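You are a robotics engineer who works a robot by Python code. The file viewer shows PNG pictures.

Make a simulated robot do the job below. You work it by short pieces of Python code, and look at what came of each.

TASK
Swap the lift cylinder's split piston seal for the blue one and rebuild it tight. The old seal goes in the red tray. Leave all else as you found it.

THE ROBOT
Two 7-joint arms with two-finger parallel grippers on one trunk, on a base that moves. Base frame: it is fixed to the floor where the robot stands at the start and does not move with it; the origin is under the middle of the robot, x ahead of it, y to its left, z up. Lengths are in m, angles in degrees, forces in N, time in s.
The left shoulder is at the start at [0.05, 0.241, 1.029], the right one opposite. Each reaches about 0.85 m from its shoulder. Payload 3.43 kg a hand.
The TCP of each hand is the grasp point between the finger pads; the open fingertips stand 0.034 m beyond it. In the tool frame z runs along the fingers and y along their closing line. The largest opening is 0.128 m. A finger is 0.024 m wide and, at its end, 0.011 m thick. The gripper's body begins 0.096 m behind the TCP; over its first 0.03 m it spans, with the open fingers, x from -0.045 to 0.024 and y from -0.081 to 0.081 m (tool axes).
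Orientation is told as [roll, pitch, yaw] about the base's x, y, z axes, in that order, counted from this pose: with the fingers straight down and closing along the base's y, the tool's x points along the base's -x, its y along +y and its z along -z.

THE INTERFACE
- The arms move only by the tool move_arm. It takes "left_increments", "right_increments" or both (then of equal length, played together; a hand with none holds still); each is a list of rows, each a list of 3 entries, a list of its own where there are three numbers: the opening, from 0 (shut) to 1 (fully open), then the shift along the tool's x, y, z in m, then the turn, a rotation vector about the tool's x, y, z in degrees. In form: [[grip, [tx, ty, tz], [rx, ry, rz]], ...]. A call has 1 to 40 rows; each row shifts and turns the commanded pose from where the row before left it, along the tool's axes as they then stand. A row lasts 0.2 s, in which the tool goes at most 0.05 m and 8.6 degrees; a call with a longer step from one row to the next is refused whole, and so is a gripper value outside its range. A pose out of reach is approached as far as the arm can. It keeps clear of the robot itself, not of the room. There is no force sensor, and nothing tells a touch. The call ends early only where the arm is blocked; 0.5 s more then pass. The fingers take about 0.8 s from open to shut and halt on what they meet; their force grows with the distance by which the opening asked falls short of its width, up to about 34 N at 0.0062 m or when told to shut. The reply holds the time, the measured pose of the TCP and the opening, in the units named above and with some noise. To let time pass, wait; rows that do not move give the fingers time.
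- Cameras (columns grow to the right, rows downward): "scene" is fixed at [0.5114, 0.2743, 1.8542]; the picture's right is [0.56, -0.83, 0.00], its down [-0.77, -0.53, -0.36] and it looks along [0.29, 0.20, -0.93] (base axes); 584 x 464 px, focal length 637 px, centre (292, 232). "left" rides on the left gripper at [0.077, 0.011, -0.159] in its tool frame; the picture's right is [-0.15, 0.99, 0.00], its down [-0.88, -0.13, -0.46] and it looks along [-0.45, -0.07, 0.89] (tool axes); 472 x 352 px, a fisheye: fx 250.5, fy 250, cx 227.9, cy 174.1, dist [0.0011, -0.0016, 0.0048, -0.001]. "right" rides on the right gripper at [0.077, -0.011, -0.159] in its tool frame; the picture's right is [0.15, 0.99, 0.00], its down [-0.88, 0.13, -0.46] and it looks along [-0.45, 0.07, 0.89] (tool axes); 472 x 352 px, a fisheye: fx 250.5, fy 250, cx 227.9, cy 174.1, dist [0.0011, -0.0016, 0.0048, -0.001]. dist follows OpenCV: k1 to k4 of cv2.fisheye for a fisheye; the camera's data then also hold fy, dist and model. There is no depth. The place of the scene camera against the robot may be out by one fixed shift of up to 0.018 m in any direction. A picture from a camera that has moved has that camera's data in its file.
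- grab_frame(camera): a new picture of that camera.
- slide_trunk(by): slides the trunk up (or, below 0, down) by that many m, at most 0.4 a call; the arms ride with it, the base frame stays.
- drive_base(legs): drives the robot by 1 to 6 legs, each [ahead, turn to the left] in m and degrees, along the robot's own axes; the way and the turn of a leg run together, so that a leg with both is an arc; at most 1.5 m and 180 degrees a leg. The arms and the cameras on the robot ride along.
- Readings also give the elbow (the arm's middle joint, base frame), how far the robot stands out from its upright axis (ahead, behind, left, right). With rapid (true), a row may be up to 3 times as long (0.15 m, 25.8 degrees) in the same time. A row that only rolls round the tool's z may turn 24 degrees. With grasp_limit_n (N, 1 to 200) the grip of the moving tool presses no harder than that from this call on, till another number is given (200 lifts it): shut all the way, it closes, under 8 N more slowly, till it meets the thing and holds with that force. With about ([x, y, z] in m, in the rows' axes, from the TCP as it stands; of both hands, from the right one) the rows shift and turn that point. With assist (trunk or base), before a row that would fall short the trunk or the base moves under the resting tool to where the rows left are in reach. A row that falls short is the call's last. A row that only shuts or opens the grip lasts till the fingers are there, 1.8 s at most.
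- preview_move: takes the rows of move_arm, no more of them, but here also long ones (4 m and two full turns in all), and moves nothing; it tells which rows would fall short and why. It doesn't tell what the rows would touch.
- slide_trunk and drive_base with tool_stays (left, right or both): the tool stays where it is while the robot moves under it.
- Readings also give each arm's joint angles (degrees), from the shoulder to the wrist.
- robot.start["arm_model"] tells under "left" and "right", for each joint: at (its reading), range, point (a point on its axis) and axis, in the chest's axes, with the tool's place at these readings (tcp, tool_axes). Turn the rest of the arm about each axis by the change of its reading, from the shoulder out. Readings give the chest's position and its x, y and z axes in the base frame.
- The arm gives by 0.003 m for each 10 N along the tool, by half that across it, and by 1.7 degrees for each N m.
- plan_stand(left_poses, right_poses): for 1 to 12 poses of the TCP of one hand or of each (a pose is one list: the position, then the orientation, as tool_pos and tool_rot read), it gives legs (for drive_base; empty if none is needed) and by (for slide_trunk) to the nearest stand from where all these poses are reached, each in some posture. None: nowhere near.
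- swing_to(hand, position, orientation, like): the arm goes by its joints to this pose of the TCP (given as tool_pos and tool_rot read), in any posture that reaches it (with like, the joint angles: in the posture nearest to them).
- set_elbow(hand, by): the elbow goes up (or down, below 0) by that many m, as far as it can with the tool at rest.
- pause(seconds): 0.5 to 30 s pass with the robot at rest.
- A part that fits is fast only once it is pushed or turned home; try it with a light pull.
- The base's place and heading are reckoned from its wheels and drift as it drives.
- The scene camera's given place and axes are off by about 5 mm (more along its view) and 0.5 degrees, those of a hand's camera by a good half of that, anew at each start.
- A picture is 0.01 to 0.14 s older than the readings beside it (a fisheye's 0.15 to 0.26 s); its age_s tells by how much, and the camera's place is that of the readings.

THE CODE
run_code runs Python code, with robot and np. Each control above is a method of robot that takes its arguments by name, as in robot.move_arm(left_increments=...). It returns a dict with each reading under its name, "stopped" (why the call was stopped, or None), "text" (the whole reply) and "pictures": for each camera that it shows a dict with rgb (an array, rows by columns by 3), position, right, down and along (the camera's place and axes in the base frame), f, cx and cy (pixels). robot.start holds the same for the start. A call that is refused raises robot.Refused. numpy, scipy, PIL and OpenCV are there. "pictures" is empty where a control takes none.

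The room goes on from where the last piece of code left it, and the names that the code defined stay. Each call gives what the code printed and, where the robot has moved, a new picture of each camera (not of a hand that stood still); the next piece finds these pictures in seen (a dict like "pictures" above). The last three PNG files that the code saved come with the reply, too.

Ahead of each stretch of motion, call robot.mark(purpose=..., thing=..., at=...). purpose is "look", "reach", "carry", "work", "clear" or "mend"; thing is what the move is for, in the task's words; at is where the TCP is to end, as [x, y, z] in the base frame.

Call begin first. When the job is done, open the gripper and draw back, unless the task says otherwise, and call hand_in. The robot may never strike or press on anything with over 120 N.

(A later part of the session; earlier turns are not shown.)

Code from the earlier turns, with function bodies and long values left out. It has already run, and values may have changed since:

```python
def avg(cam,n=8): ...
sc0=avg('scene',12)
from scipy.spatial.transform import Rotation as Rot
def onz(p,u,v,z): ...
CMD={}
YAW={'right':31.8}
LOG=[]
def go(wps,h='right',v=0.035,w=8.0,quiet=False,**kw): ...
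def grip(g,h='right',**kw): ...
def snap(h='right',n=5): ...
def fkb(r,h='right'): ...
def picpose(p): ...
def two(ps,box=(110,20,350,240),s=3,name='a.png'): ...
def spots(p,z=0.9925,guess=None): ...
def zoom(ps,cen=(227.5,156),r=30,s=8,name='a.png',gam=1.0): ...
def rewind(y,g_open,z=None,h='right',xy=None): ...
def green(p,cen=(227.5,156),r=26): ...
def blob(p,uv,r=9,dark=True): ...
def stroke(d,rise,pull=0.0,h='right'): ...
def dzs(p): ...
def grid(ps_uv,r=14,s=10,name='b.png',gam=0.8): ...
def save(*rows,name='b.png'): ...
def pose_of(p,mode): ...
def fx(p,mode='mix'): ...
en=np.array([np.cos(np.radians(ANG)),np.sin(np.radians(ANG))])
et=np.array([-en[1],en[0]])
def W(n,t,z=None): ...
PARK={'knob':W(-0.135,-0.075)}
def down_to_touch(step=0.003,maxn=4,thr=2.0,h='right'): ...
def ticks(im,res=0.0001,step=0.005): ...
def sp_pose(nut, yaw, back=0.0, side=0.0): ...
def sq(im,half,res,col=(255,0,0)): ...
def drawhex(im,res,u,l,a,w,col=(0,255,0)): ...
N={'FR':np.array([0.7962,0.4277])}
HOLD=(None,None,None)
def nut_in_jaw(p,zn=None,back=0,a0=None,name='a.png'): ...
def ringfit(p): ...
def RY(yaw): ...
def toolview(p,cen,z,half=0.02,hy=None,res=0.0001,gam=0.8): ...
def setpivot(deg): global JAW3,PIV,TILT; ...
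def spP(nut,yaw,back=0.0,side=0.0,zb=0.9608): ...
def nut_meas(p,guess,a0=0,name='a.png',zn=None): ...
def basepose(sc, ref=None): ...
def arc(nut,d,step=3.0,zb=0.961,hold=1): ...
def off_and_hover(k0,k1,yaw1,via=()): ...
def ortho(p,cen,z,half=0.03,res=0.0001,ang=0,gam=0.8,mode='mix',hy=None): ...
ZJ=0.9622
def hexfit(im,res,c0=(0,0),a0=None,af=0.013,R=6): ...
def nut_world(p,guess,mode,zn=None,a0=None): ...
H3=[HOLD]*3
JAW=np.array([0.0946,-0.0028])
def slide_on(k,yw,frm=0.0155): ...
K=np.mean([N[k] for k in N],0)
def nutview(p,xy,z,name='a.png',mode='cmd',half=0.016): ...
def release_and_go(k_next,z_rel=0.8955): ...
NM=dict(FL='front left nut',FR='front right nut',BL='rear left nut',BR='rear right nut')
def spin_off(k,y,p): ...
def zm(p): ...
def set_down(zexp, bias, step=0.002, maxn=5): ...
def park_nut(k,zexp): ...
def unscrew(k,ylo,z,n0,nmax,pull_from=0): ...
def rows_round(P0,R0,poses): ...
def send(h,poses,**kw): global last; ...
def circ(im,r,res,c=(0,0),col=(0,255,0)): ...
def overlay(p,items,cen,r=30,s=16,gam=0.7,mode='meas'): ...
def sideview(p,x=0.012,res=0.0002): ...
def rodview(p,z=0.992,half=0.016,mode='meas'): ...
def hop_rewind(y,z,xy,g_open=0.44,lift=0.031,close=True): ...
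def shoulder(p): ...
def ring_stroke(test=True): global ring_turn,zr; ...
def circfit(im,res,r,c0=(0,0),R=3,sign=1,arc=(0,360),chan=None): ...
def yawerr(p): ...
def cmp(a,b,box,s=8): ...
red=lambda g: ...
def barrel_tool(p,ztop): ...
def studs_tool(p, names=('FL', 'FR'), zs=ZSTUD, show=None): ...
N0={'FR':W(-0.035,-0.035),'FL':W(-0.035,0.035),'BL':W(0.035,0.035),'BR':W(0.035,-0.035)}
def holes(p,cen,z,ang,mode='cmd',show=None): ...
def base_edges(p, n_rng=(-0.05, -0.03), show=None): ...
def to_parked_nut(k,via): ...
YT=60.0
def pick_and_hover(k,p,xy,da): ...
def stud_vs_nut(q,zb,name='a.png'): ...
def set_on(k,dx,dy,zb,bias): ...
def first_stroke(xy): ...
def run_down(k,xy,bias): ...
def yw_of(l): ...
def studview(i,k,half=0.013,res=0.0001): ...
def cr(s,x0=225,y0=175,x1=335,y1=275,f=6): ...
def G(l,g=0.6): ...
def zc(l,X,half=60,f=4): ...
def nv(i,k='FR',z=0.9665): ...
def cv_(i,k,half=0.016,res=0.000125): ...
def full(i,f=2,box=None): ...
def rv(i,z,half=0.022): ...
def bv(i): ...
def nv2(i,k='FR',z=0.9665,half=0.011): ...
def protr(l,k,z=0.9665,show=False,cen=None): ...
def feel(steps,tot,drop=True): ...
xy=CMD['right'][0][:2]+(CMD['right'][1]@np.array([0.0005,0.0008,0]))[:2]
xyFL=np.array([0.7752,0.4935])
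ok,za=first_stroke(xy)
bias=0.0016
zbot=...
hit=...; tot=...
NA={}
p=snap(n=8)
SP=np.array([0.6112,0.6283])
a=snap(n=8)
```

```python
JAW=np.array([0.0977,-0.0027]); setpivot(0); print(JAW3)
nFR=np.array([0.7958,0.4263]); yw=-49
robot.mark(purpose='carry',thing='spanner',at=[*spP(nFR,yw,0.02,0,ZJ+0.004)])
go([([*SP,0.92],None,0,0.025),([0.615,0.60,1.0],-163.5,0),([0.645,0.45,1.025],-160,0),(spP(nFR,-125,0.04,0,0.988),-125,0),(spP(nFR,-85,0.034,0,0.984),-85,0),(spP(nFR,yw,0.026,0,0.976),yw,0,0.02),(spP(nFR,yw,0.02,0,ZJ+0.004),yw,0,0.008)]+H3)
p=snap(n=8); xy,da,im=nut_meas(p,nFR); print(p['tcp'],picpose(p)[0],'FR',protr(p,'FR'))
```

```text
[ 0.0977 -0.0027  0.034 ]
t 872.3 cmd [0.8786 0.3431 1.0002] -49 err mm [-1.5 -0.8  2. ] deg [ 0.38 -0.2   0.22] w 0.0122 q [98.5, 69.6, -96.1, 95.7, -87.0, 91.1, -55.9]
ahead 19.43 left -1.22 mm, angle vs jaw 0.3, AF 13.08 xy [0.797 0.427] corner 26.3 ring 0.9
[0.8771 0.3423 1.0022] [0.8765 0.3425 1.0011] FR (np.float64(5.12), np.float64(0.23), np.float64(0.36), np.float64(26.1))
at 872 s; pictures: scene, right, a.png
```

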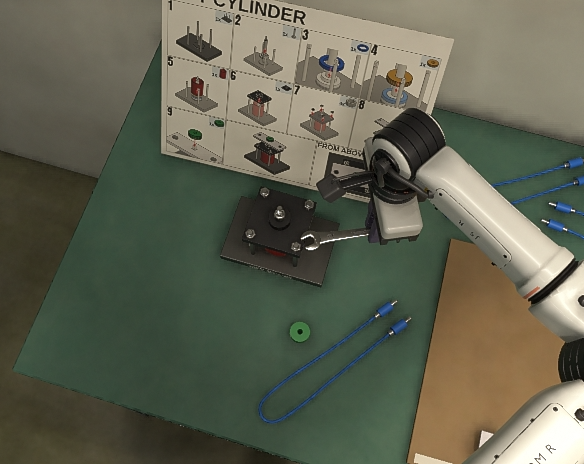

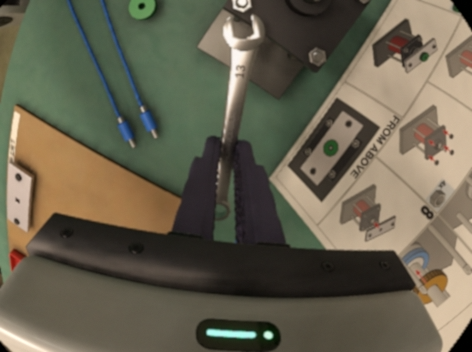

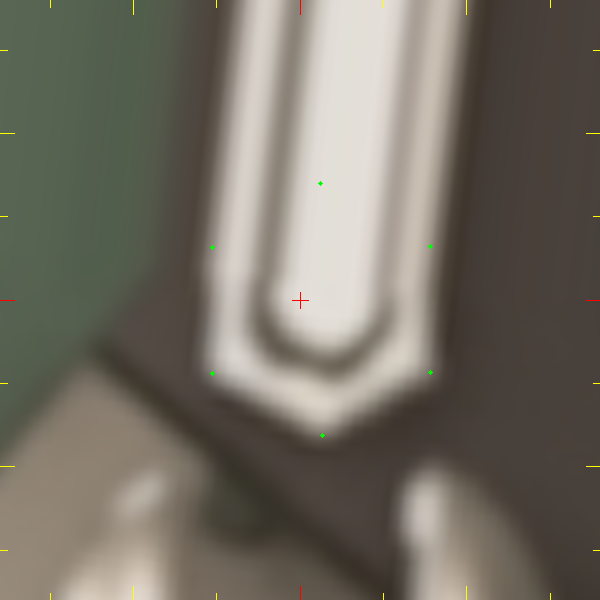

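```python
def slide(nut,yw,frm=0.017):
    go([(spP(nut,yw,frm,0,ZJ-0.0008),yw,0,0.005),(spP(nut,yw,0.009,0,ZJ-0.0008),yw,0,0.004),(spP(nut,yw,-0.0003,0,ZJ-0.0008),yw,0,0.004)]+H3,quiet=True)
    p=snap(n=6); xy,da,im=nut_meas(p,nut); P,R=pose_of(p,'meas'); Pc,Rc=p['cmd']; print('tool err',np.round(Rc.T@(P-Pc)*1000,1),'jaw bottom z',round(zm(p)-0.034,4),'yaw err',round(yawerr(p),2))
    return p,xy
robot.mark(purpose='work',thing=NM['FR'],at=[*spP(nFR,yw,0,0,ZJ)])
n_=nFR+0.7*(xy-nFR)
p,xy=slide(n_,yw)
sc=avg('scene',6); print(basepose(sc))
```

```text
ahead -0.26 left 0.57 mm, angle vs jaw -0.1, AF 12.72 xy [0.7963 0.4264] corner 25.9 ring 1.1
tool err [ 0.3 -0.7 -1.8] jaw bottom z 0.9641 yaw err 0.42
[(-0.4, 0.0, 0.96), (0.2, 0.0, 0.93), (-0.2, 0.0, 0.96), (-0.8, 0.0, 0.64)]
at 874 s; pictures: scene, right, a.png
```

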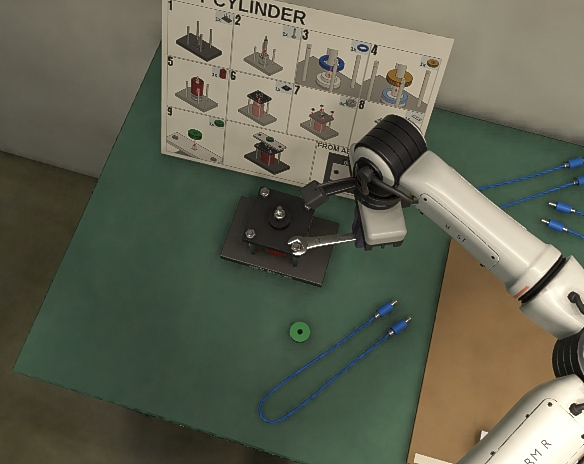

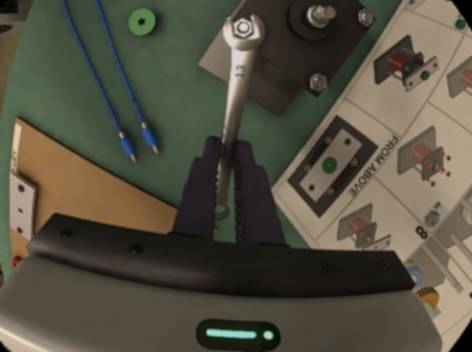

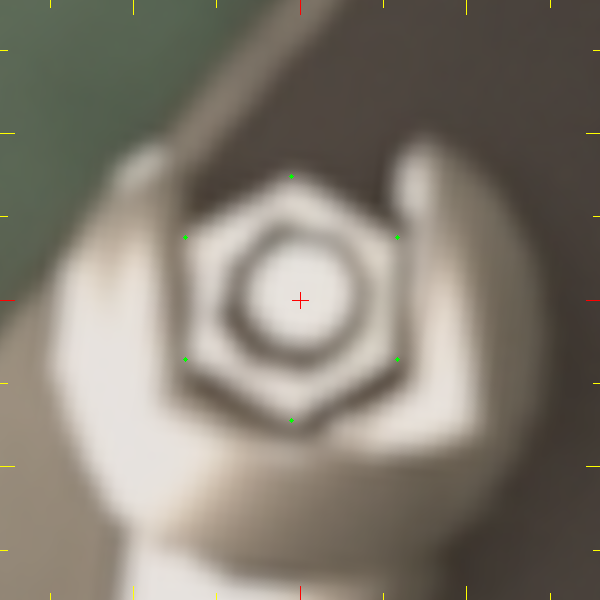

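```python
def tq(p):
    P,R=pose_of(p,'meas'); Pc,Rc=p['cmd']; e=Rc.T@(P-Pc)*1000; return e[1],yawerr(p)
def tighten(nut,steps,zb=0.9598,lim=2.6,y0=0.0):
    for d in steps:
        p=arc(nut,-d,step=4.0,zb=zb,hold=1); ey,ye=tq(p)
        if ey-y0>lim or p['w']>0.0135: print('reached'); return p,True
    return p,False
nut=xy.copy()
p,done=tighten(nut,[12,12,12])
go([HOLD]*2,quiet=True); p=snap(n=6); nut_meas(p,nut); print(basepose(avg('scene',6)))
```

```text
yaw -61.0  tool err x 0.0 y 0.1 z -1.0  yaw err 0.64  w 0.0122
yaw -73.0  tool err x 0.0 y -0.3 z 0.6  yaw err 0.29  w 0.0122
yaw -85.0  tool err x -0.0 y -0.8 z 0.3  yaw err 0.62  w 0.0122
ahead -0.42 left 0.89 mm, angle vs jaw 4.3, AF 12.85 xy [0.7956 0.4258] corner 54.3 ring 0.8
[(-0.4, 0.0, 0.95), (0.0, 0.0, 0.87), (-0.2, 0.0, 0.96), (-0.8, 0.0, 0.63)]
at 878 s; pictures: scene, right, a.png
```

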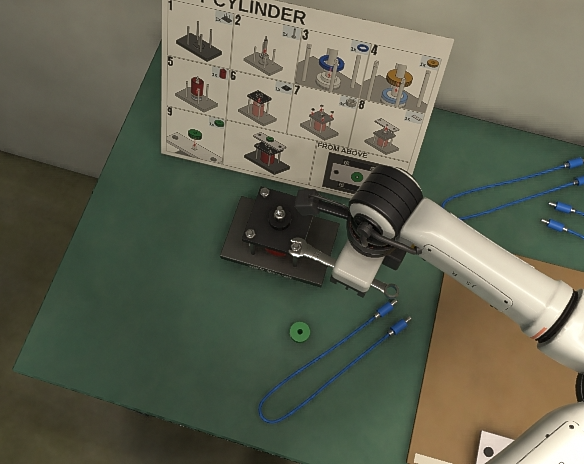

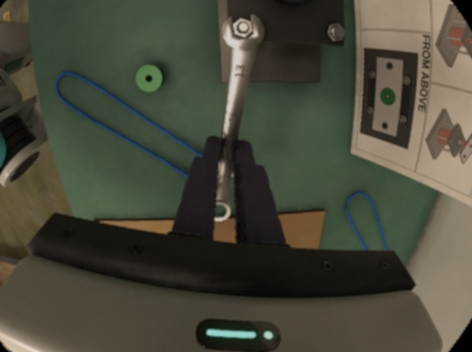

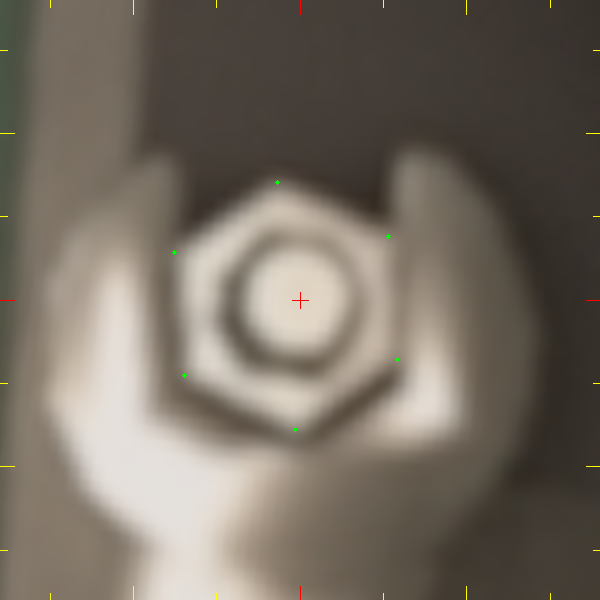

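```python
nut=np.array([0.7959,0.4261])
p,done=tighten(nut,[12,12,12,12,12],zb=0.9603,lim=1.8)
go([HOLD]*2,quiet=True); p=snap(n=6); nut_meas(p,nut); print(basepose(avg('scene',6)))
```

```text
yaw -97.0  tool err x 1.3 y 1.5 z 0.3  yaw err 0.96  w 0.0122
yaw -109.0  tool err x -0.2 y 1.6 z 0.5  yaw err 1.06  w 0.0124
yaw -121.0  tool err x 0.1 y 0.9 z 0.1  yaw err 1.12  w 0.0124
yaw -133.0  tool err x -0.0 y 2.6 z -0.6  yaw err 1.46  w 0.0124
reached
ahead -0.24 left 1.63 mm, angle vs jaw 4.6, AF 12.94 xy [0.7944 0.4266] corner 6.6 ring 0.8
[(-0.6, 0.0, 0.93), (-8.0, -8.0, 0.31), (-7.0, -7.6, 0.4), (-7.6, 0.4, 0.33)]
at 882 s; pictures: scene, right, a.png
```

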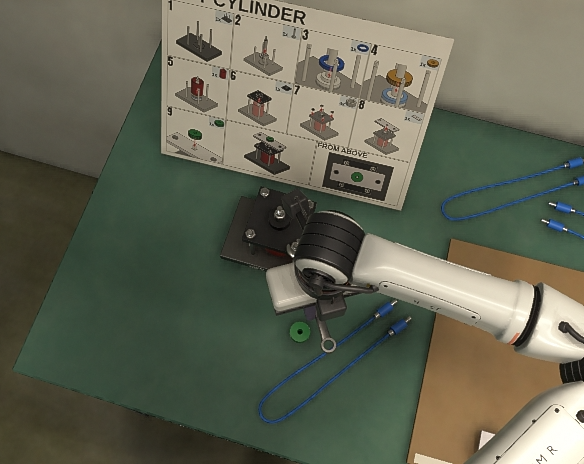

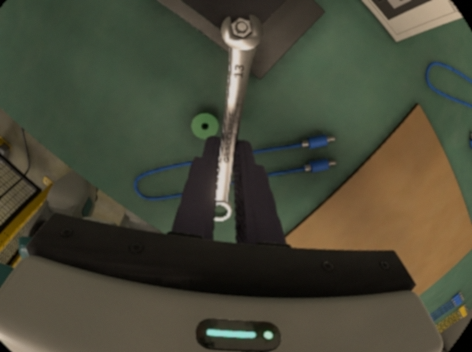

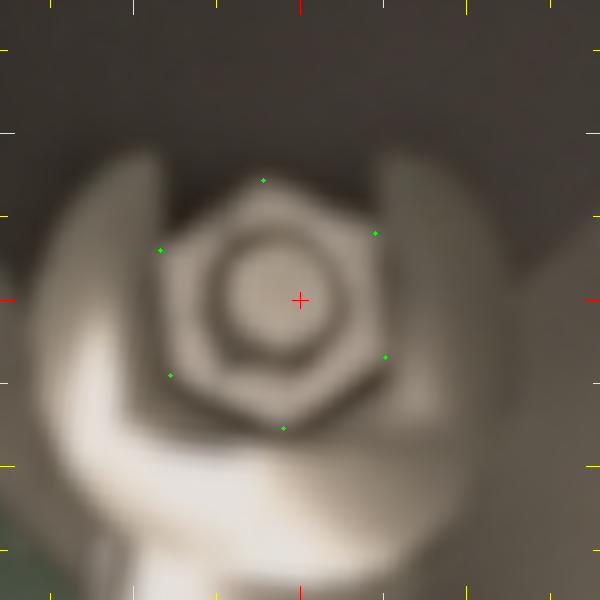

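```python
def off(nut,back=3.5):
    y=YAW['right']+back
    return [(spP(nut,y,0,0,0.9603),y,0),(spP(nut,y,0.018,0,0.961),y,0,0.008),(spP(nut,y,0.026,0,0.975),y,0,0.015)]
def JP(n_,t_,yw,zb=0.985): return (spP(K+n_*en+t_*et,yw,0,0,zb),yw,0)
nBL=np.array([0.8428,0.5134]); yw=-229
wp=off(nut)+[JP(-0.062,-0.02,-148),JP(-0.062,0.03,-175),JP(-0.04,0.062,-200),JP(0.0,0.062,-220),(spP(nBL,yw,0.026,0,0.976),yw,0,0.02),(spP(nBL,yw,0.019,0,ZJ+0.003),yw,0,0.008)]
test=wp+[(spP(nBL,y,0,0,0.9603),y,0) for y in (-229,-245,-255,-262,-268)]
P0,R0=CMD['right'][:2]; rows,_,_=rows_round(P0,R0,[(np.array(P),RY(y),0) for P,y,*_ in test]); r=robot.preview_move(right_increments=rows); print(r['text'])
for y in (-229,-255,-262): 
    P=spP(nBL,y,0,0,0.96); print(y,P,'n',(P[:2]-K)@en,'body n',(P[:2]-K)@en+0.081*abs(RY(y)[:2,1]@en)+0.045*abs(RY(y)[:2,0]@en))
# poster's foot and top in the scene picture
for (u,v,z) in ((163,157,0.8605),(402,209,0.8605)): 
    X=onz(sc0,u,v,z); print(X,(X[:2]-K)@en,(X[:2]-K)@et)
```

```text
every row is in reach
-229 [0.7767 0.5854 0.994 ] n -0.007306959943072261 body n 0.0850610989174585
-255 [0.8149 0.6071 0.994 ] n 0.03552387836805416 body n 0.11767408436492859
-262 [0.8265 0.6098 0.994 ] n 0.04743610193209475 body n 0.1341978103652425
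[0.814  0.7535 0.8605] 0.07627637143146558 0.27348724099595184
[0.9644 0.3579 0.8605] 0.10811418488521957 -0.1485687148046412
at 882 s; pictures: scene
```

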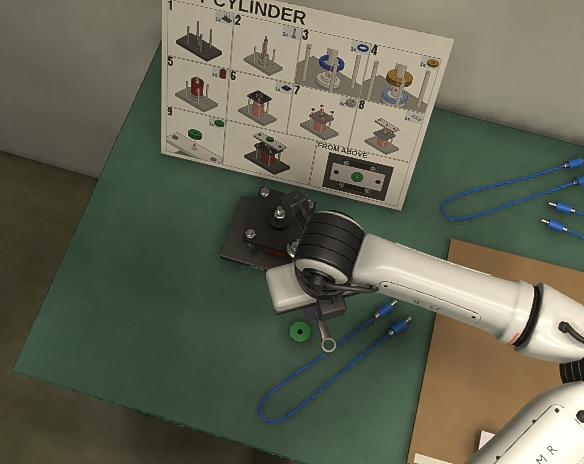

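```python
robot.mark(purpose='carry',thing='spanner',at=[*spP(nBL,yw,0.019,0,ZJ+0.003)])
go(wp+H3)
p=snap(n=8); xy,da,im=nut_meas(p,nBL); print(p['tcp'],picpose(p)[0])
```

```text
t 887.8 cmd [0.7609 0.596  0.9992] -229 err mm [-1.6  0.6  1.1] deg [ 0.24 -0.05  0.12] w 0.0124 q [98.6, 23.8, -100.3, 68.0, -80.2, 86.4, 141.3]
ahead 17.50 left -1.47 mm, angle vs jaw -4.7, AF 13.03 xy [0.8407 0.5131] corner 21.3 ring 0.7
[0.7593 0.5966 1.0003] [0.7593 0.5964 1.0007]
at 888 s; pictures: scene, right, a.png
```

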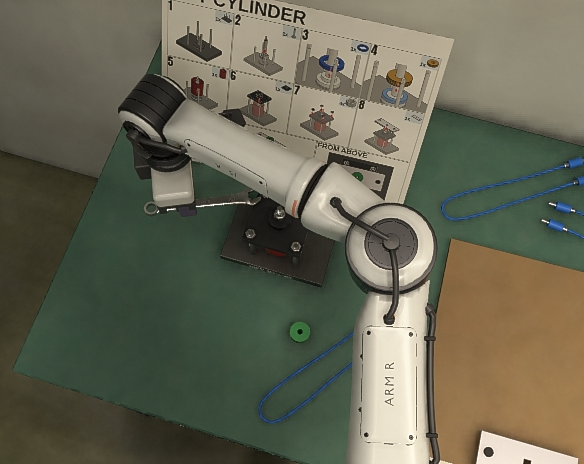

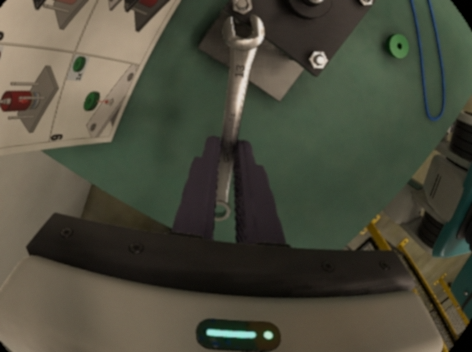

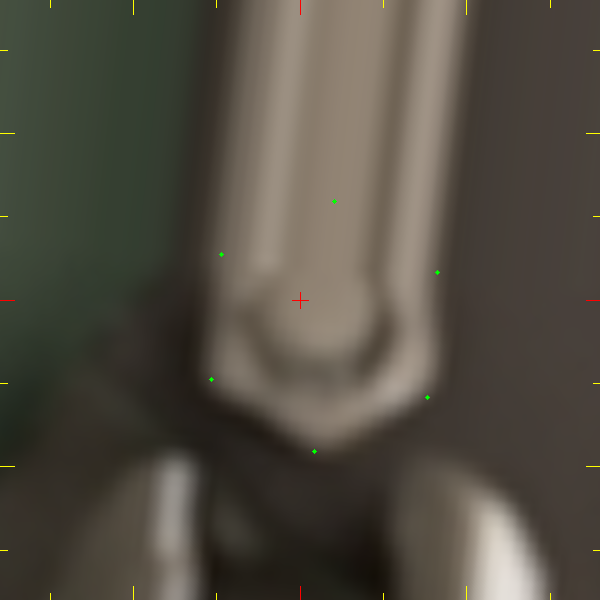

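```python
yw=-229.5
robot.mark(purpose='work',thing=NM['BL'],at=[*spP(nBL,-257,0,0,ZJ)])
ZJ=0.9614
n_=nBL+0.8*(xy-nBL)+0.0003*np.array([np.cos(np.radians(yw+195)),np.sin(np.radians(yw+195))])
p,xy=slide(n_,yw)
```

```text
ahead -0.29 left -0.06 mm, angle vs jaw -4.5, AF 12.69 xy [0.8413 0.5129] corner 21.0 ring 0.7
tool err [-0.8  0.3 -1.7] jaw bottom z 0.9632 yaw err 0.74
at 890 s; pictures: scene, right, a.png
```

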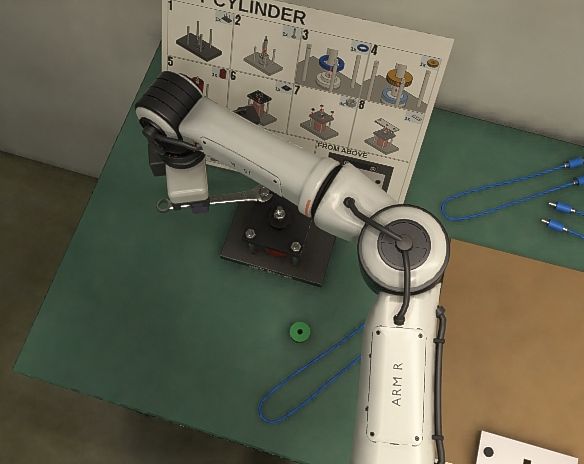

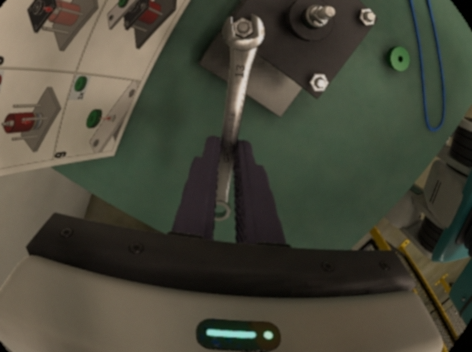

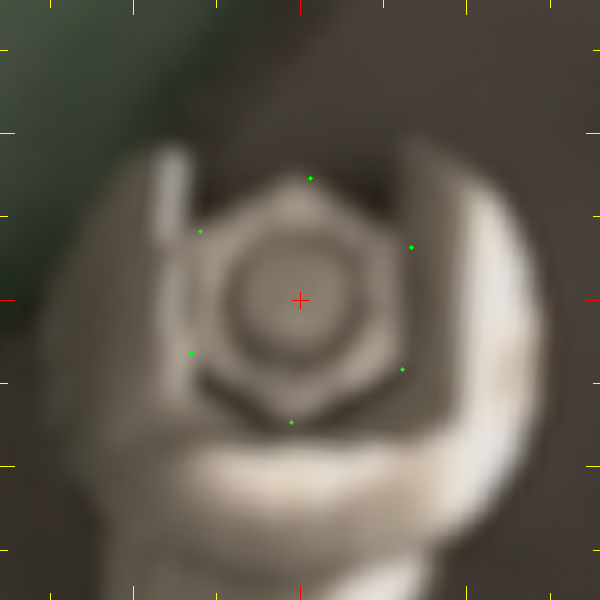

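```python
def tighten(nut,steps,zb=0.9598,lim=1.4):
    for d in steps:
        p=arc(nut,-d,step=4.0,zb=zb,hold=1); ey,ye=tq(p)
        if 0.6*ye+0.4*(0.3+ey*0.586)>lim or p['w']>0.0135: print('reached'); return p,True
    return p,False
nut=np.array([0.8416,0.5130])
p,done=tighten(nut,[12,8,8.5],zb=0.9598)
go([HOLD]*2,quiet=True); p=snap(n=6); print(tq(p)); nut_meas(p,nut); print(basepose(avg('scene',6)))
```

```text
yaw -241.5  tool err x -0.2 y 2.7 z -1.6  yaw err 1.52  w 0.0124
reached
(np.float64(2.5512049518197943), np.float64(1.4654266631882993))
ahead -0.22 left 0.86 mm, angle vs jaw 4.5, AF 12.71 xy [0.842  0.5137] corner 18.0 ring 0.8
[(-0.4, 0.0, 0.96), (0.0, 0.0, 0.91), (7.2, 8.0, 0.61), (-0.8, 0.0, 0.6)]
at 891 s; pictures: scene, right, a.png
```

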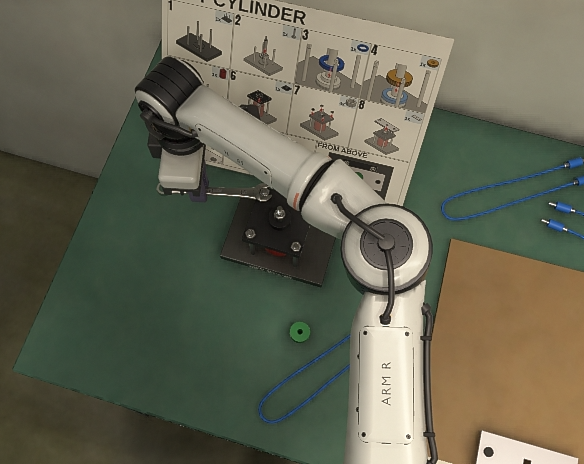

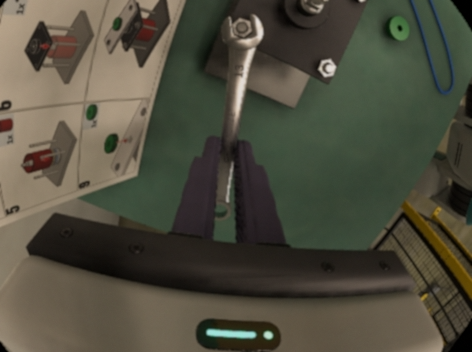

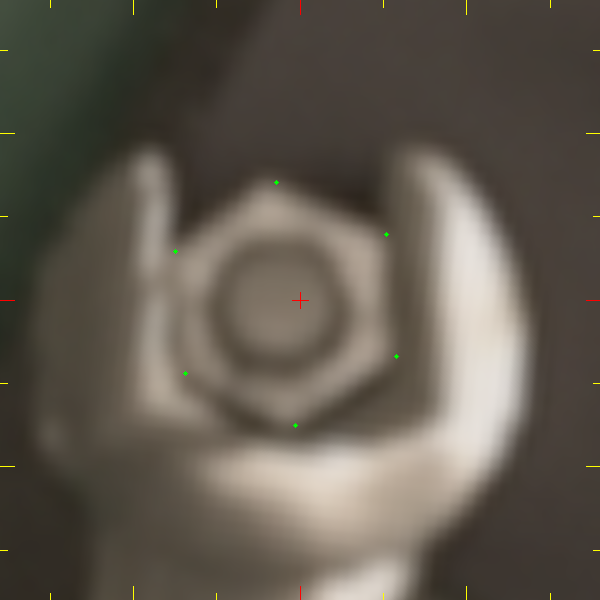

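```python
p=arc(nut,-4,step=2.0,zb=0.9595,hold=3); p=snap(n=6); print(tq(p)); nut_meas(p,nut); print(basepose(avg('scene',6)))
```

```text
yaw -245.5  tool err x -1.0 y 2.7 z -2.3  yaw err 1.20  w 0.0124
(np.float64(2.6761686912880003), np.float64(1.197712922819953))
ahead -0.30 left 1.00 mm, angle vs jaw 5.0, AF 12.70 xy [0.8421 0.5139] corner 14.5 ring 0.8
[(-0.4, 0.0, 0.96), (0.0, 0.0, 0.93), (1.2, 8.0, 0.63), (-0.8, 0.0, 0.59)]
at 893 s; pictures: scene, right, a.png
```

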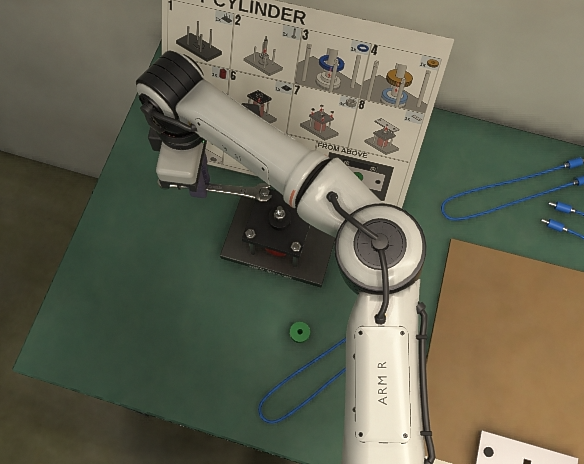

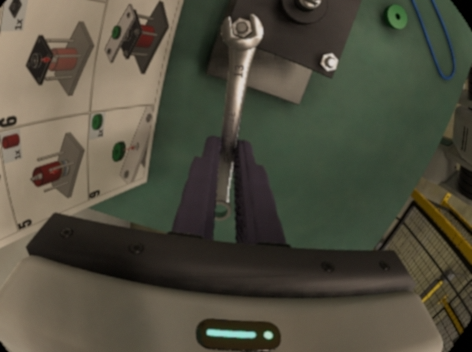

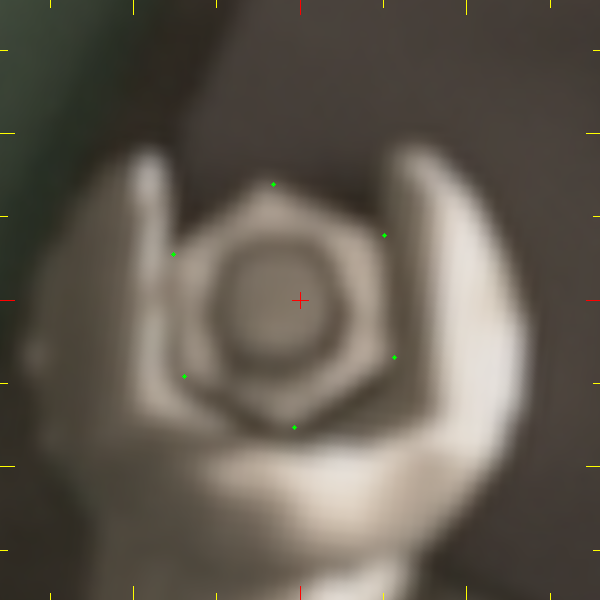

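```python
xy_,aFL,w_=nut_world(p,N0['FL'],'meas',zn=0.9665); print(xy_,aFL,w_,protr(p,'FL'))
nFL=np.array([0.7753,0.4936]); yw=-165+((aFL-195+165)%60); print(yw)
robot.mark(purpose='carry',thing='spanner',at=[*spP(nFL,yw,0.019,0,ZJ+0.003)])
go(off(nut)+[JP(0.0,0.064,-222),JP(-0.04,0.064,-188),(spP(nFL,yw-12,0.03,0,0.98),yw-12,0),(spP(nFL,yw,0.025,0,0.974),yw,0,0.015),(spP(nFL,yw,0.0185,0,ZJ+0.003),yw,0,0.008)]+H3)
p=snap(n=8); xy,da,im=nut_meas(p,nFL); print(p['tcp'],picpose(p)[0])
```

```text
[0.7749 0.4952] 52.92673758451089 0.013078433163069572 (np.float64(4.78), np.float64(0.43), np.float64(0.16), np.float64(51.6))
-142.07326241548913
t 897.8 cmd [0.6888 0.4166 0.9984] -142.1 err mm [-1.  -1.1 -0.7] deg [ 0.23 -0.21  0.12] w 0.012 q [100.2, 54.8, -97.4, 120.3, -84.8, 87.7, 76.3]
ahead 17.50 left -0.01 mm, angle vs jaw -3.5, AF 13.02 xy [0.7748 0.4927] corner 49.3 ring 1.0
[0.6878 0.4155 0.9977] [0.6869 0.4169 1.    ]
at 898 s; pictures: scene, right, a.png
```

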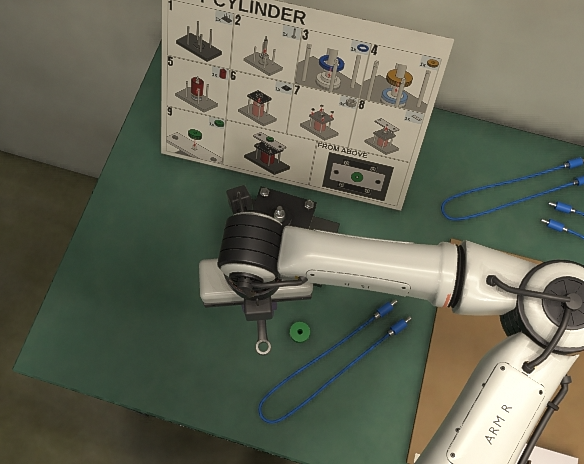

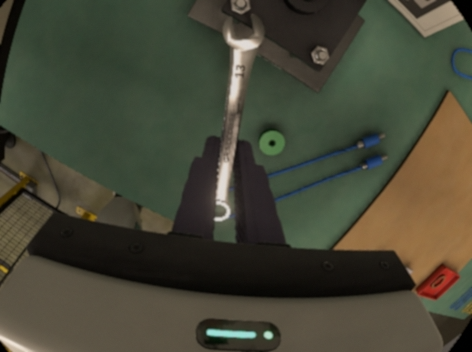

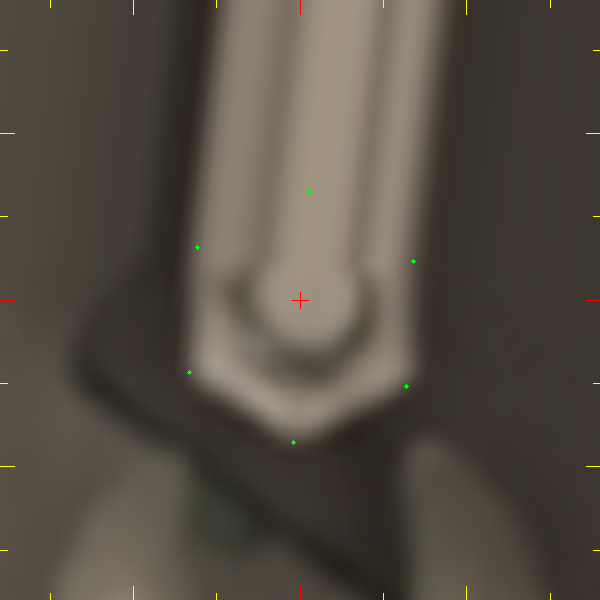

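```python
robot.mark(purpose='work',thing=NM['FL'],at=[*spP(nFL,yw-40,0,0,ZJ)])
ZJ=0.962
n_=nFL+0.7*(xy-nFL)+0.0002*np.array([np.cos(np.radians(yw+195)),np.sin(np.radians(yw+195))])
p,xy=slide(n_,yw)
jc=(p['cmd'][0]+p['cmd'][1]@JAW3)[:2]; ah=(xy-jc)@np.array([np.cos(np.radians(yw+195)),np.sin(np.radians(yw+195))])
if abs(ah)<0.0013:
    nut=(xy+n_)/2
    p,done=tighten(nut,[12,12,12,12,12,12],zb=0.9603)
    go([HOLD]*2,quiet=True); p=snap(n=6); print(tq(p)); nut_meas(p,nut); print(basepose(avg('scene',6)))
```

```text
ahead -0.63 left 0.38 mm, angle vs jaw -0.0, AF 12.86 xy [0.7746 0.4931] corner 52.8 ring 1.0
tool err [-0.1 -0.7 -0.5] jaw bottom z 0.9625 yaw err 0.18
yaw -154.1  tool err x 0.1 y -0.6 z -0.2  yaw err 0.37  w 0.0120
yaw -166.1  tool err x -0.3 y 0.4 z 0.3  yaw err 0.68  w 0.0120
yaw -178.1  tool err x 0.2 y 0.6 z 0.2  yaw err 0.90  w 0.0120
yaw -190.1  tool err x -0.2 y 1.7 z -0.3  yaw err 1.12  w 0.0120
yaw -202.1  tool err x -0.3 y 3.5 z -0.0  yaw err 1.67  w 0.0127
reached
(np.float64(3.3753161711080324), np.float64(1.5395372698023455))
ahead -0.05 left 1.77 mm, angle vs jaw 8.0, AF 12.88 xy [0.775  0.4948] corner 0.9 ring 1.4
[(-5.4, -8.0, 0.42), (-0.2, 0.0, 0.84), (1.8, 7.0, 0.62), (8.0, 5.2, 0.45)]
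at 905 s; pictures: scene, right, a.png
```

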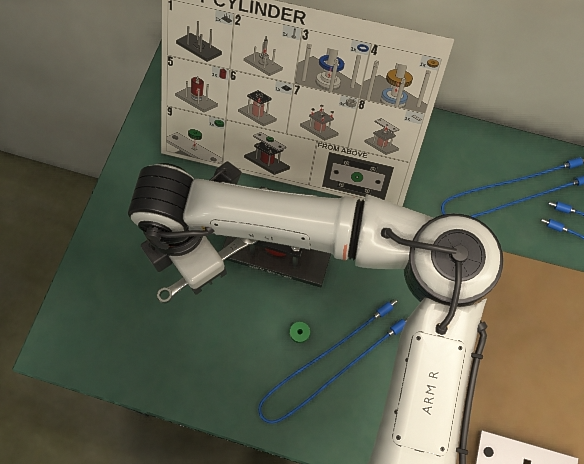

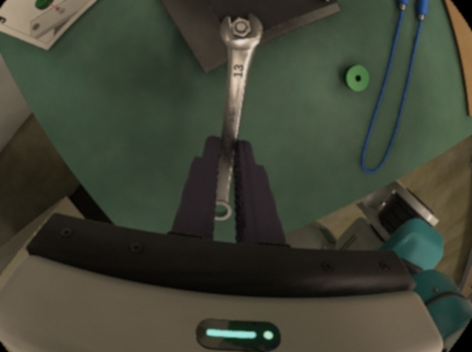

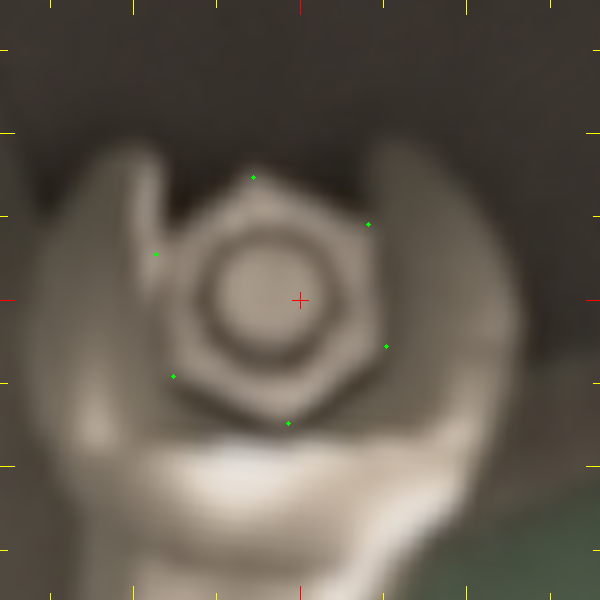

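```python
nBR=np.array([0.8622,0.4462]); yw=-106.5
robot.mark(purpose='carry',thing='spanner',at=[*spP(nBR,yw,0.019,0,ZJ+0.003)])
go(off(nut,5.5)+[JP(-0.063,0.02,-175),JP(-0.063,-0.035,-145),JP(-0.04,-0.064,-122),JP(0.0,-0.064,-110),(spP(nBR,yw,0.025,0,0.975),yw,0,0.02),(spP(nBR,yw,0.0185,0,ZJ+0.003),yw,0,0.008)]+H3)
p=snap(n=8); xy,da,im=nut_meas(p,nBR); print(p['tcp'],picpose(p)[0]); print(basepose(avg('scene',6)))
save(np.hstack([ticks(toolview(l,JAW,0.029,half=0.02,hy=0.02,res=0.00008,gam=0.8),0.00008,0.001) for l in (p,)]),name='b.png')
```

```text
t 910.5 cmd [0.8365 0.3332 0.999 ] -106.5 err mm [1.8 0.1 1.9] deg [ 0.13 -0.18  0.32] w 0.0122 q [98.8, 73.0, -95.6, 105.5, -86.9, 91.8, 7.9]
ahead 17.77 left 1.70 mm, angle vs jaw 0.4, AF 13.01 xy [0.8605 0.4455] corner 28.9 ring 1.4
[0.8383 0.3333 1.0009] [0.8374 0.3322 0.9999]
[(-0.4, 0.0, 0.97), (0.0, 0.0, 0.93), (-6.8, 5.6, 0.74), (-0.8, 0.0, 0.66)]
at 911 s; pictures: scene, right, a.png, b.png
```

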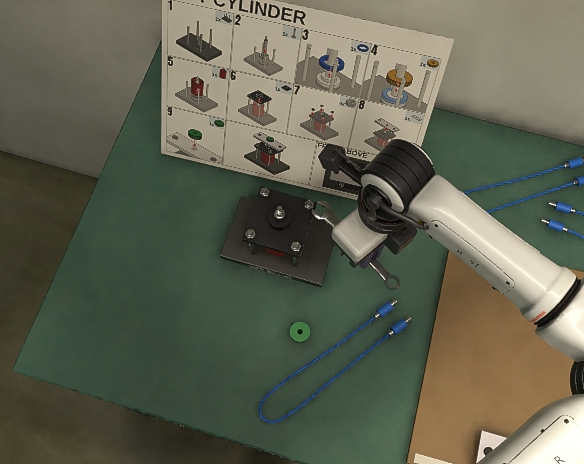

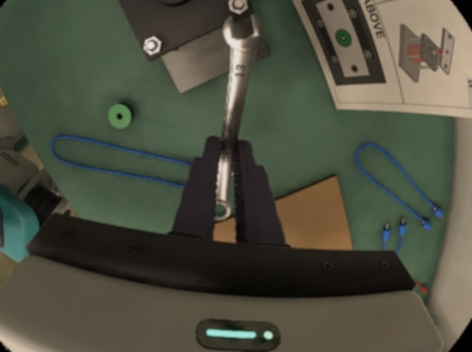

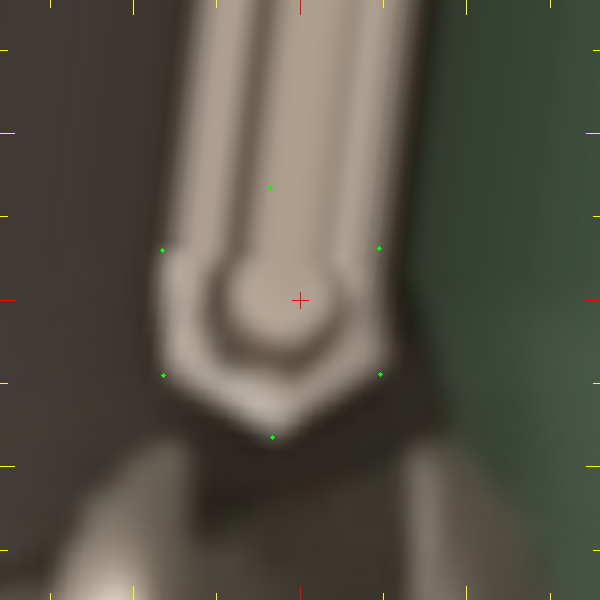

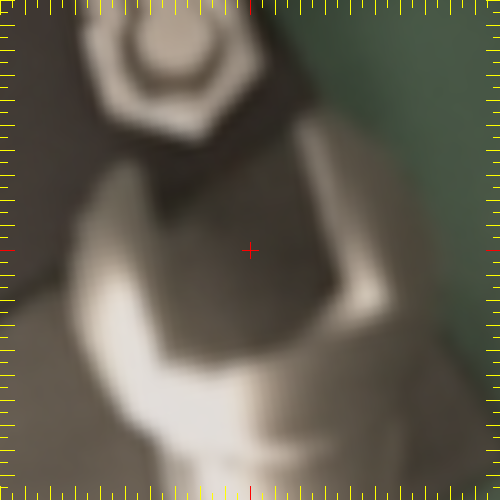

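```python
yw=-105
robot.mark(purpose='work',thing=NM['BR'],at=[*spP(nBR,yw-15,0,0,ZJ)])
ZJ=0.9616
dj=np.array([np.cos(np.radians(yw+195)),np.sin(np.radians(yw+195))])
n_=nBR+0.75*(xy-nBR)+0.0001*dj
p,xy=slide(n_,yw)
jc=(p['cmd'][0]+p['cmd'][1]@JAW3)[:2]; ah=(xy-jc)@dj
if abs(ah)<0.0013:
    nut=(xy+n_)/2
    p,done=tighten(nut,[9,6,6,6],zb=0.9603,lim=1.5)
    go([HOLD]*2,quiet=True); p=snap(n=6); print(tq(p)); nut_meas(p,nut); print(basepose(avg('scene',6))); print(nut_world(p,N0['FR'],'meas',zn=0.9665))
```

```text
ahead 0.54 left 0.04 mm, angle vs jaw -2.3, AF 12.87 xy [0.8609 0.4466] corner 27.7 ring 1.1
tool err [-1.   0.3 -1. ] jaw bottom z 0.9626 yaw err -0.26
yaw -114.0  tool err x 0.9 y 1.6 z -1.6  yaw err 0.62  w 0.0122
yaw -120.0  tool err x 0.3 y 1.7 z -1.7  yaw err 0.74  w 0.0122
yaw -126.0  tool err x 1.2 y 2.6 z -1.1  yaw err 0.98  w 0.0122
yaw -132.0  tool err x 0.5 y 2.5 z -1.6  yaw err 1.12  w 0.0122
(np.float64(2.200347432334484), np.float64(0.9351121929197975))
ahead -0.28 left 1.33 mm, angle vs jaw 5.6, AF 12.89 xy [0.8596 0.4466] corner 8.6 ring 1.5
[(-0.4, 0.0, 0.96), (-0.2, 0.0, 0.87), (7.0, -8.0, 0.73), (-0.8, 0.0, 0.56)]
(array([0.7949, 0.4277]), np.float64(9.3356119804998), np.float64(0.013055462733178386))
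at 916 s; pictures: scene, right, a.png
```

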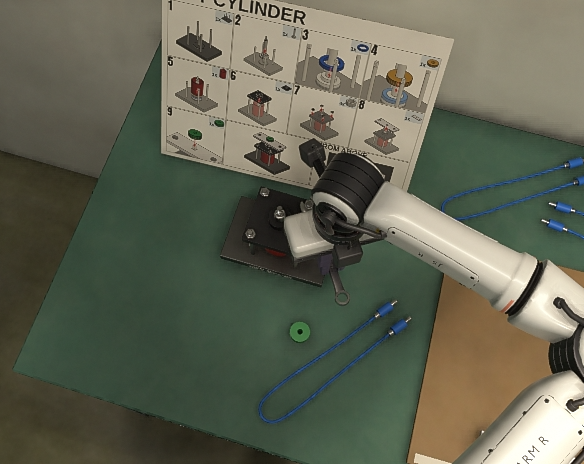

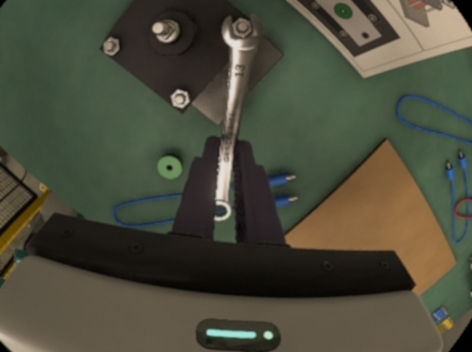

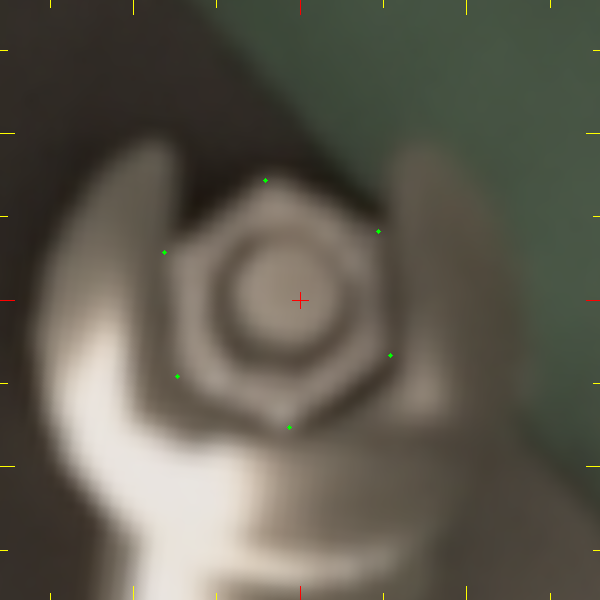

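```python
p=arc(nut,-8,step=4,zb=0.960,hold=2); p=snap(n=6); print(tq(p)); xy,da,im=nut_meas(p,nut,name='b.png')
aFR=8.0; yw=-67
robot.mark(purpose='carry',thing='spanner',at=[*spP(nFR,yw,0.019,0,ZJ+0.003)])
y=YAW['right']+5
go([(spP(nut,y,0,0,0.9603),y,0),(spP(nut,y,0.017,0,0.961),y,0,0.008),(spP(nut,y+5,0.022,0,0.982),y+5,0,0.012),JP(-0.005,-0.064,-100),(spP(nFR,yw,0.026,0,0.976),yw,0,0.02),(spP(nFR,yw,0.0185,0,ZJ+0.003),yw,0,0.008)]+H3)
p=snap(n=8); xy,da,im=nut_meas(p,nFR); print(p['tcp'],picpose(p)[0]); print(basepose(avg('scene',6)))
```

```text
yaw -140.0  tool err x 0.2 y 3.0 z -1.0  yaw err 1.27  w 0.0125
(np.float64(3.044594771088007), np.float64(1.2734460046002423))
ahead -0.28 left 1.56 mm, angle vs jaw 4.4, AF 12.89 xy [0.8595 0.4469] corner 59.3 ring 1.5
t 921.4 cmd [0.8478 0.3228 0.9986] -67 err mm [ 2.2 -0.4 -0.3] deg [ 0.36 -0.19  0.22] w 0.0122 q [99.5, 74.4, -96.7, 104.4, -87.0, 91.5, -34.0]
ahead 19.15 left 1.25 mm, angle vs jaw -2.2, AF 13.07 xy [0.7944 0.426 ] corner 5.8 ring 2.0
[0.85   0.3224 0.9983] [0.8483 0.3226 0.9982]
[(-0.4, 0.0, 0.97), (0.0, 0.0, 0.93), (-0.2, 0.2, 0.97), (-0.8, 0.0, 0.65)]
at 921 s; pictures: scene, right, b.png, a.png
```

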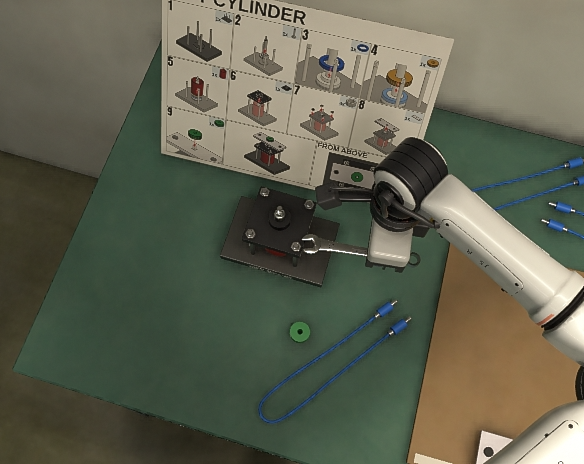

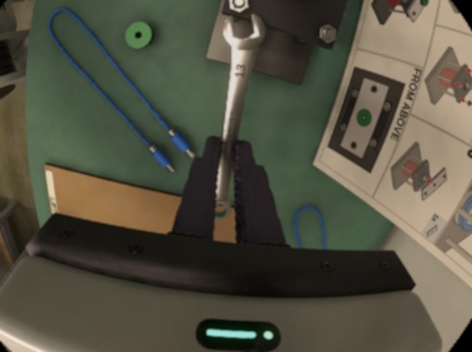

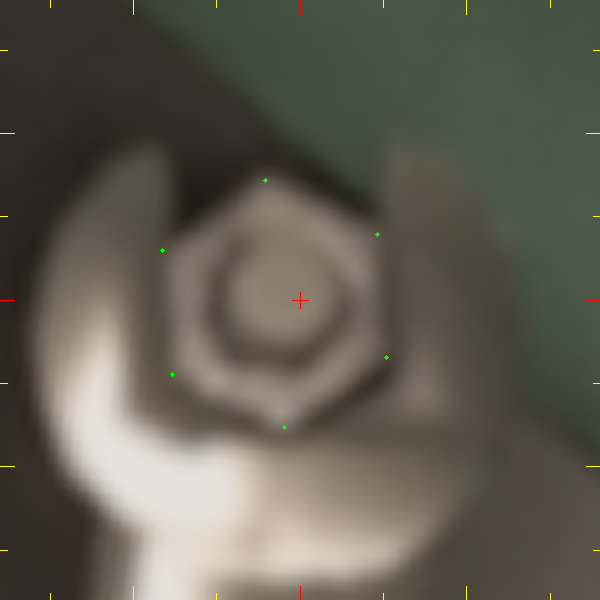

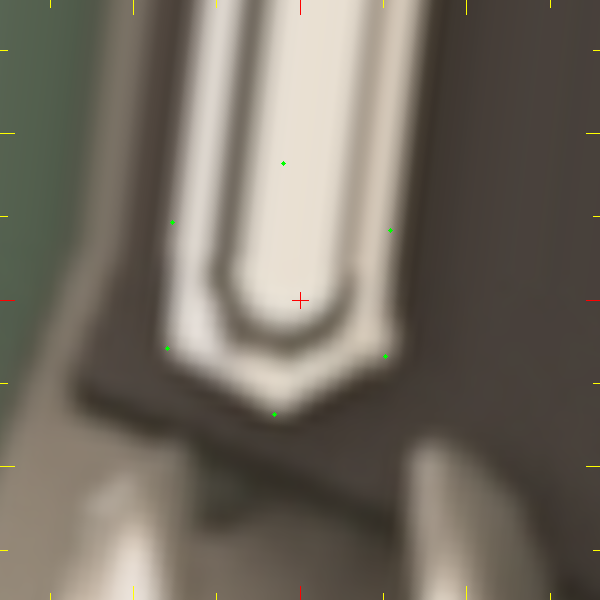

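```python
iS=[i for i,l in enumerate(LOG) if abs(l['cmd'][0][0]-0.8786)<0.0003 and abs(l['cmd'][0][1]-0.3431)<0.0003][-1]
save(np.hstack([ticks(toolview(l,JAW,0.029,half=0.02,hy=0.02,res=0.00008,gam=0.8),0.00008,0.001) for l in (LOG[iS],p)]),np.hstack([ticks(toolview(l,(-0.057,0),0.029,half=0.02,hy=0.02,res=0.00008,gam=0.7),0.00008,0.001) for l in (LOG[iS],p)]),name='b.png')
```

```text
at 921 s; pictures: b.png
```

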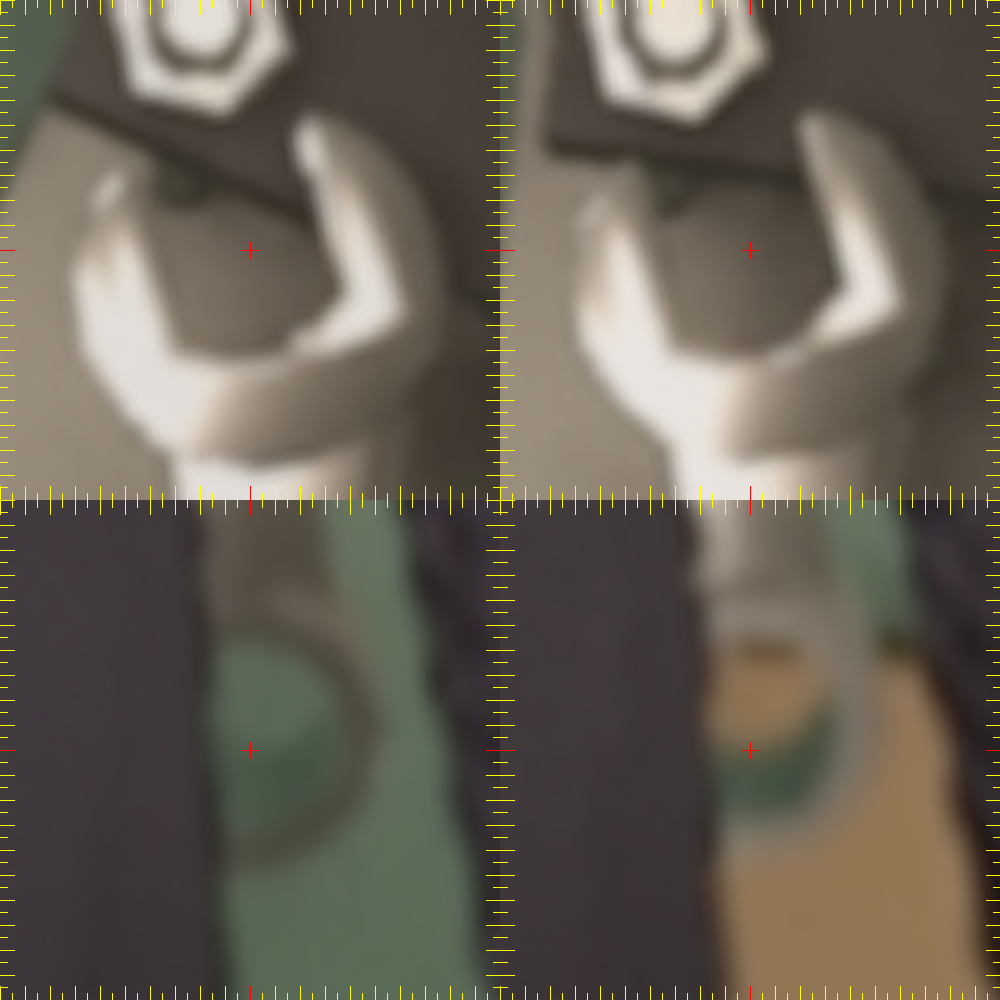

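```python
yw=-67.7
robot.mark(purpose='work',thing=NM['FR'],at=[*spP(nFR,yw-25,0,0,ZJ)])
ZJ=0.9616
dj=np.array([np.cos(np.radians(yw+195)),np.sin(np.radians(yw+195))])
n_=nFR+0.75*(xy-nFR)
p,xy=slide(n_,yw); base0=tq(p)
jc=(p['cmd'][0]+p['cmd'][1]@JAW3)[:2]; ah=(xy-jc)@dj
if abs(ah)<0.0013:
    nut=(xy+n_)/2
    p,done=tighten(nut,[9,8,8,8,8],zb=0.9601,lim=1.45)
    go([HOLD]*2,quiet=True); p=snap(n=6); print(tq(p)); nut_meas(p,nut); print(basepose(avg('scene',6)))
```

```text
ahead -0.13 left 0.32 mm, angle vs jaw 0.0, AF 12.85 xy [0.7944 0.426 ] corner 7.3 ring 1.7
tool err [-0.9  0.7  0.5] jaw bottom z 0.9612 yaw err 0.24
yaw -76.7  tool err x -0.2 y 2.9 z -0.7  yaw err 1.09  w 0.0121
reached
(np.float64(2.4785755870326978), np.float64(0.945899022106377))
ahead -0.01 left 1.44 mm, angle vs jaw 4.0, AF 12.82 xy [0.7933 0.4255] corner 2.3 ring 1.5
[(-0.4, 0.0, 0.96), (0.0, 0.0, 0.92), (0.0, 0.0, 0.97), (-0.8, 0.0, 0.63)]
at 925 s; pictures: scene, right, a.png
```

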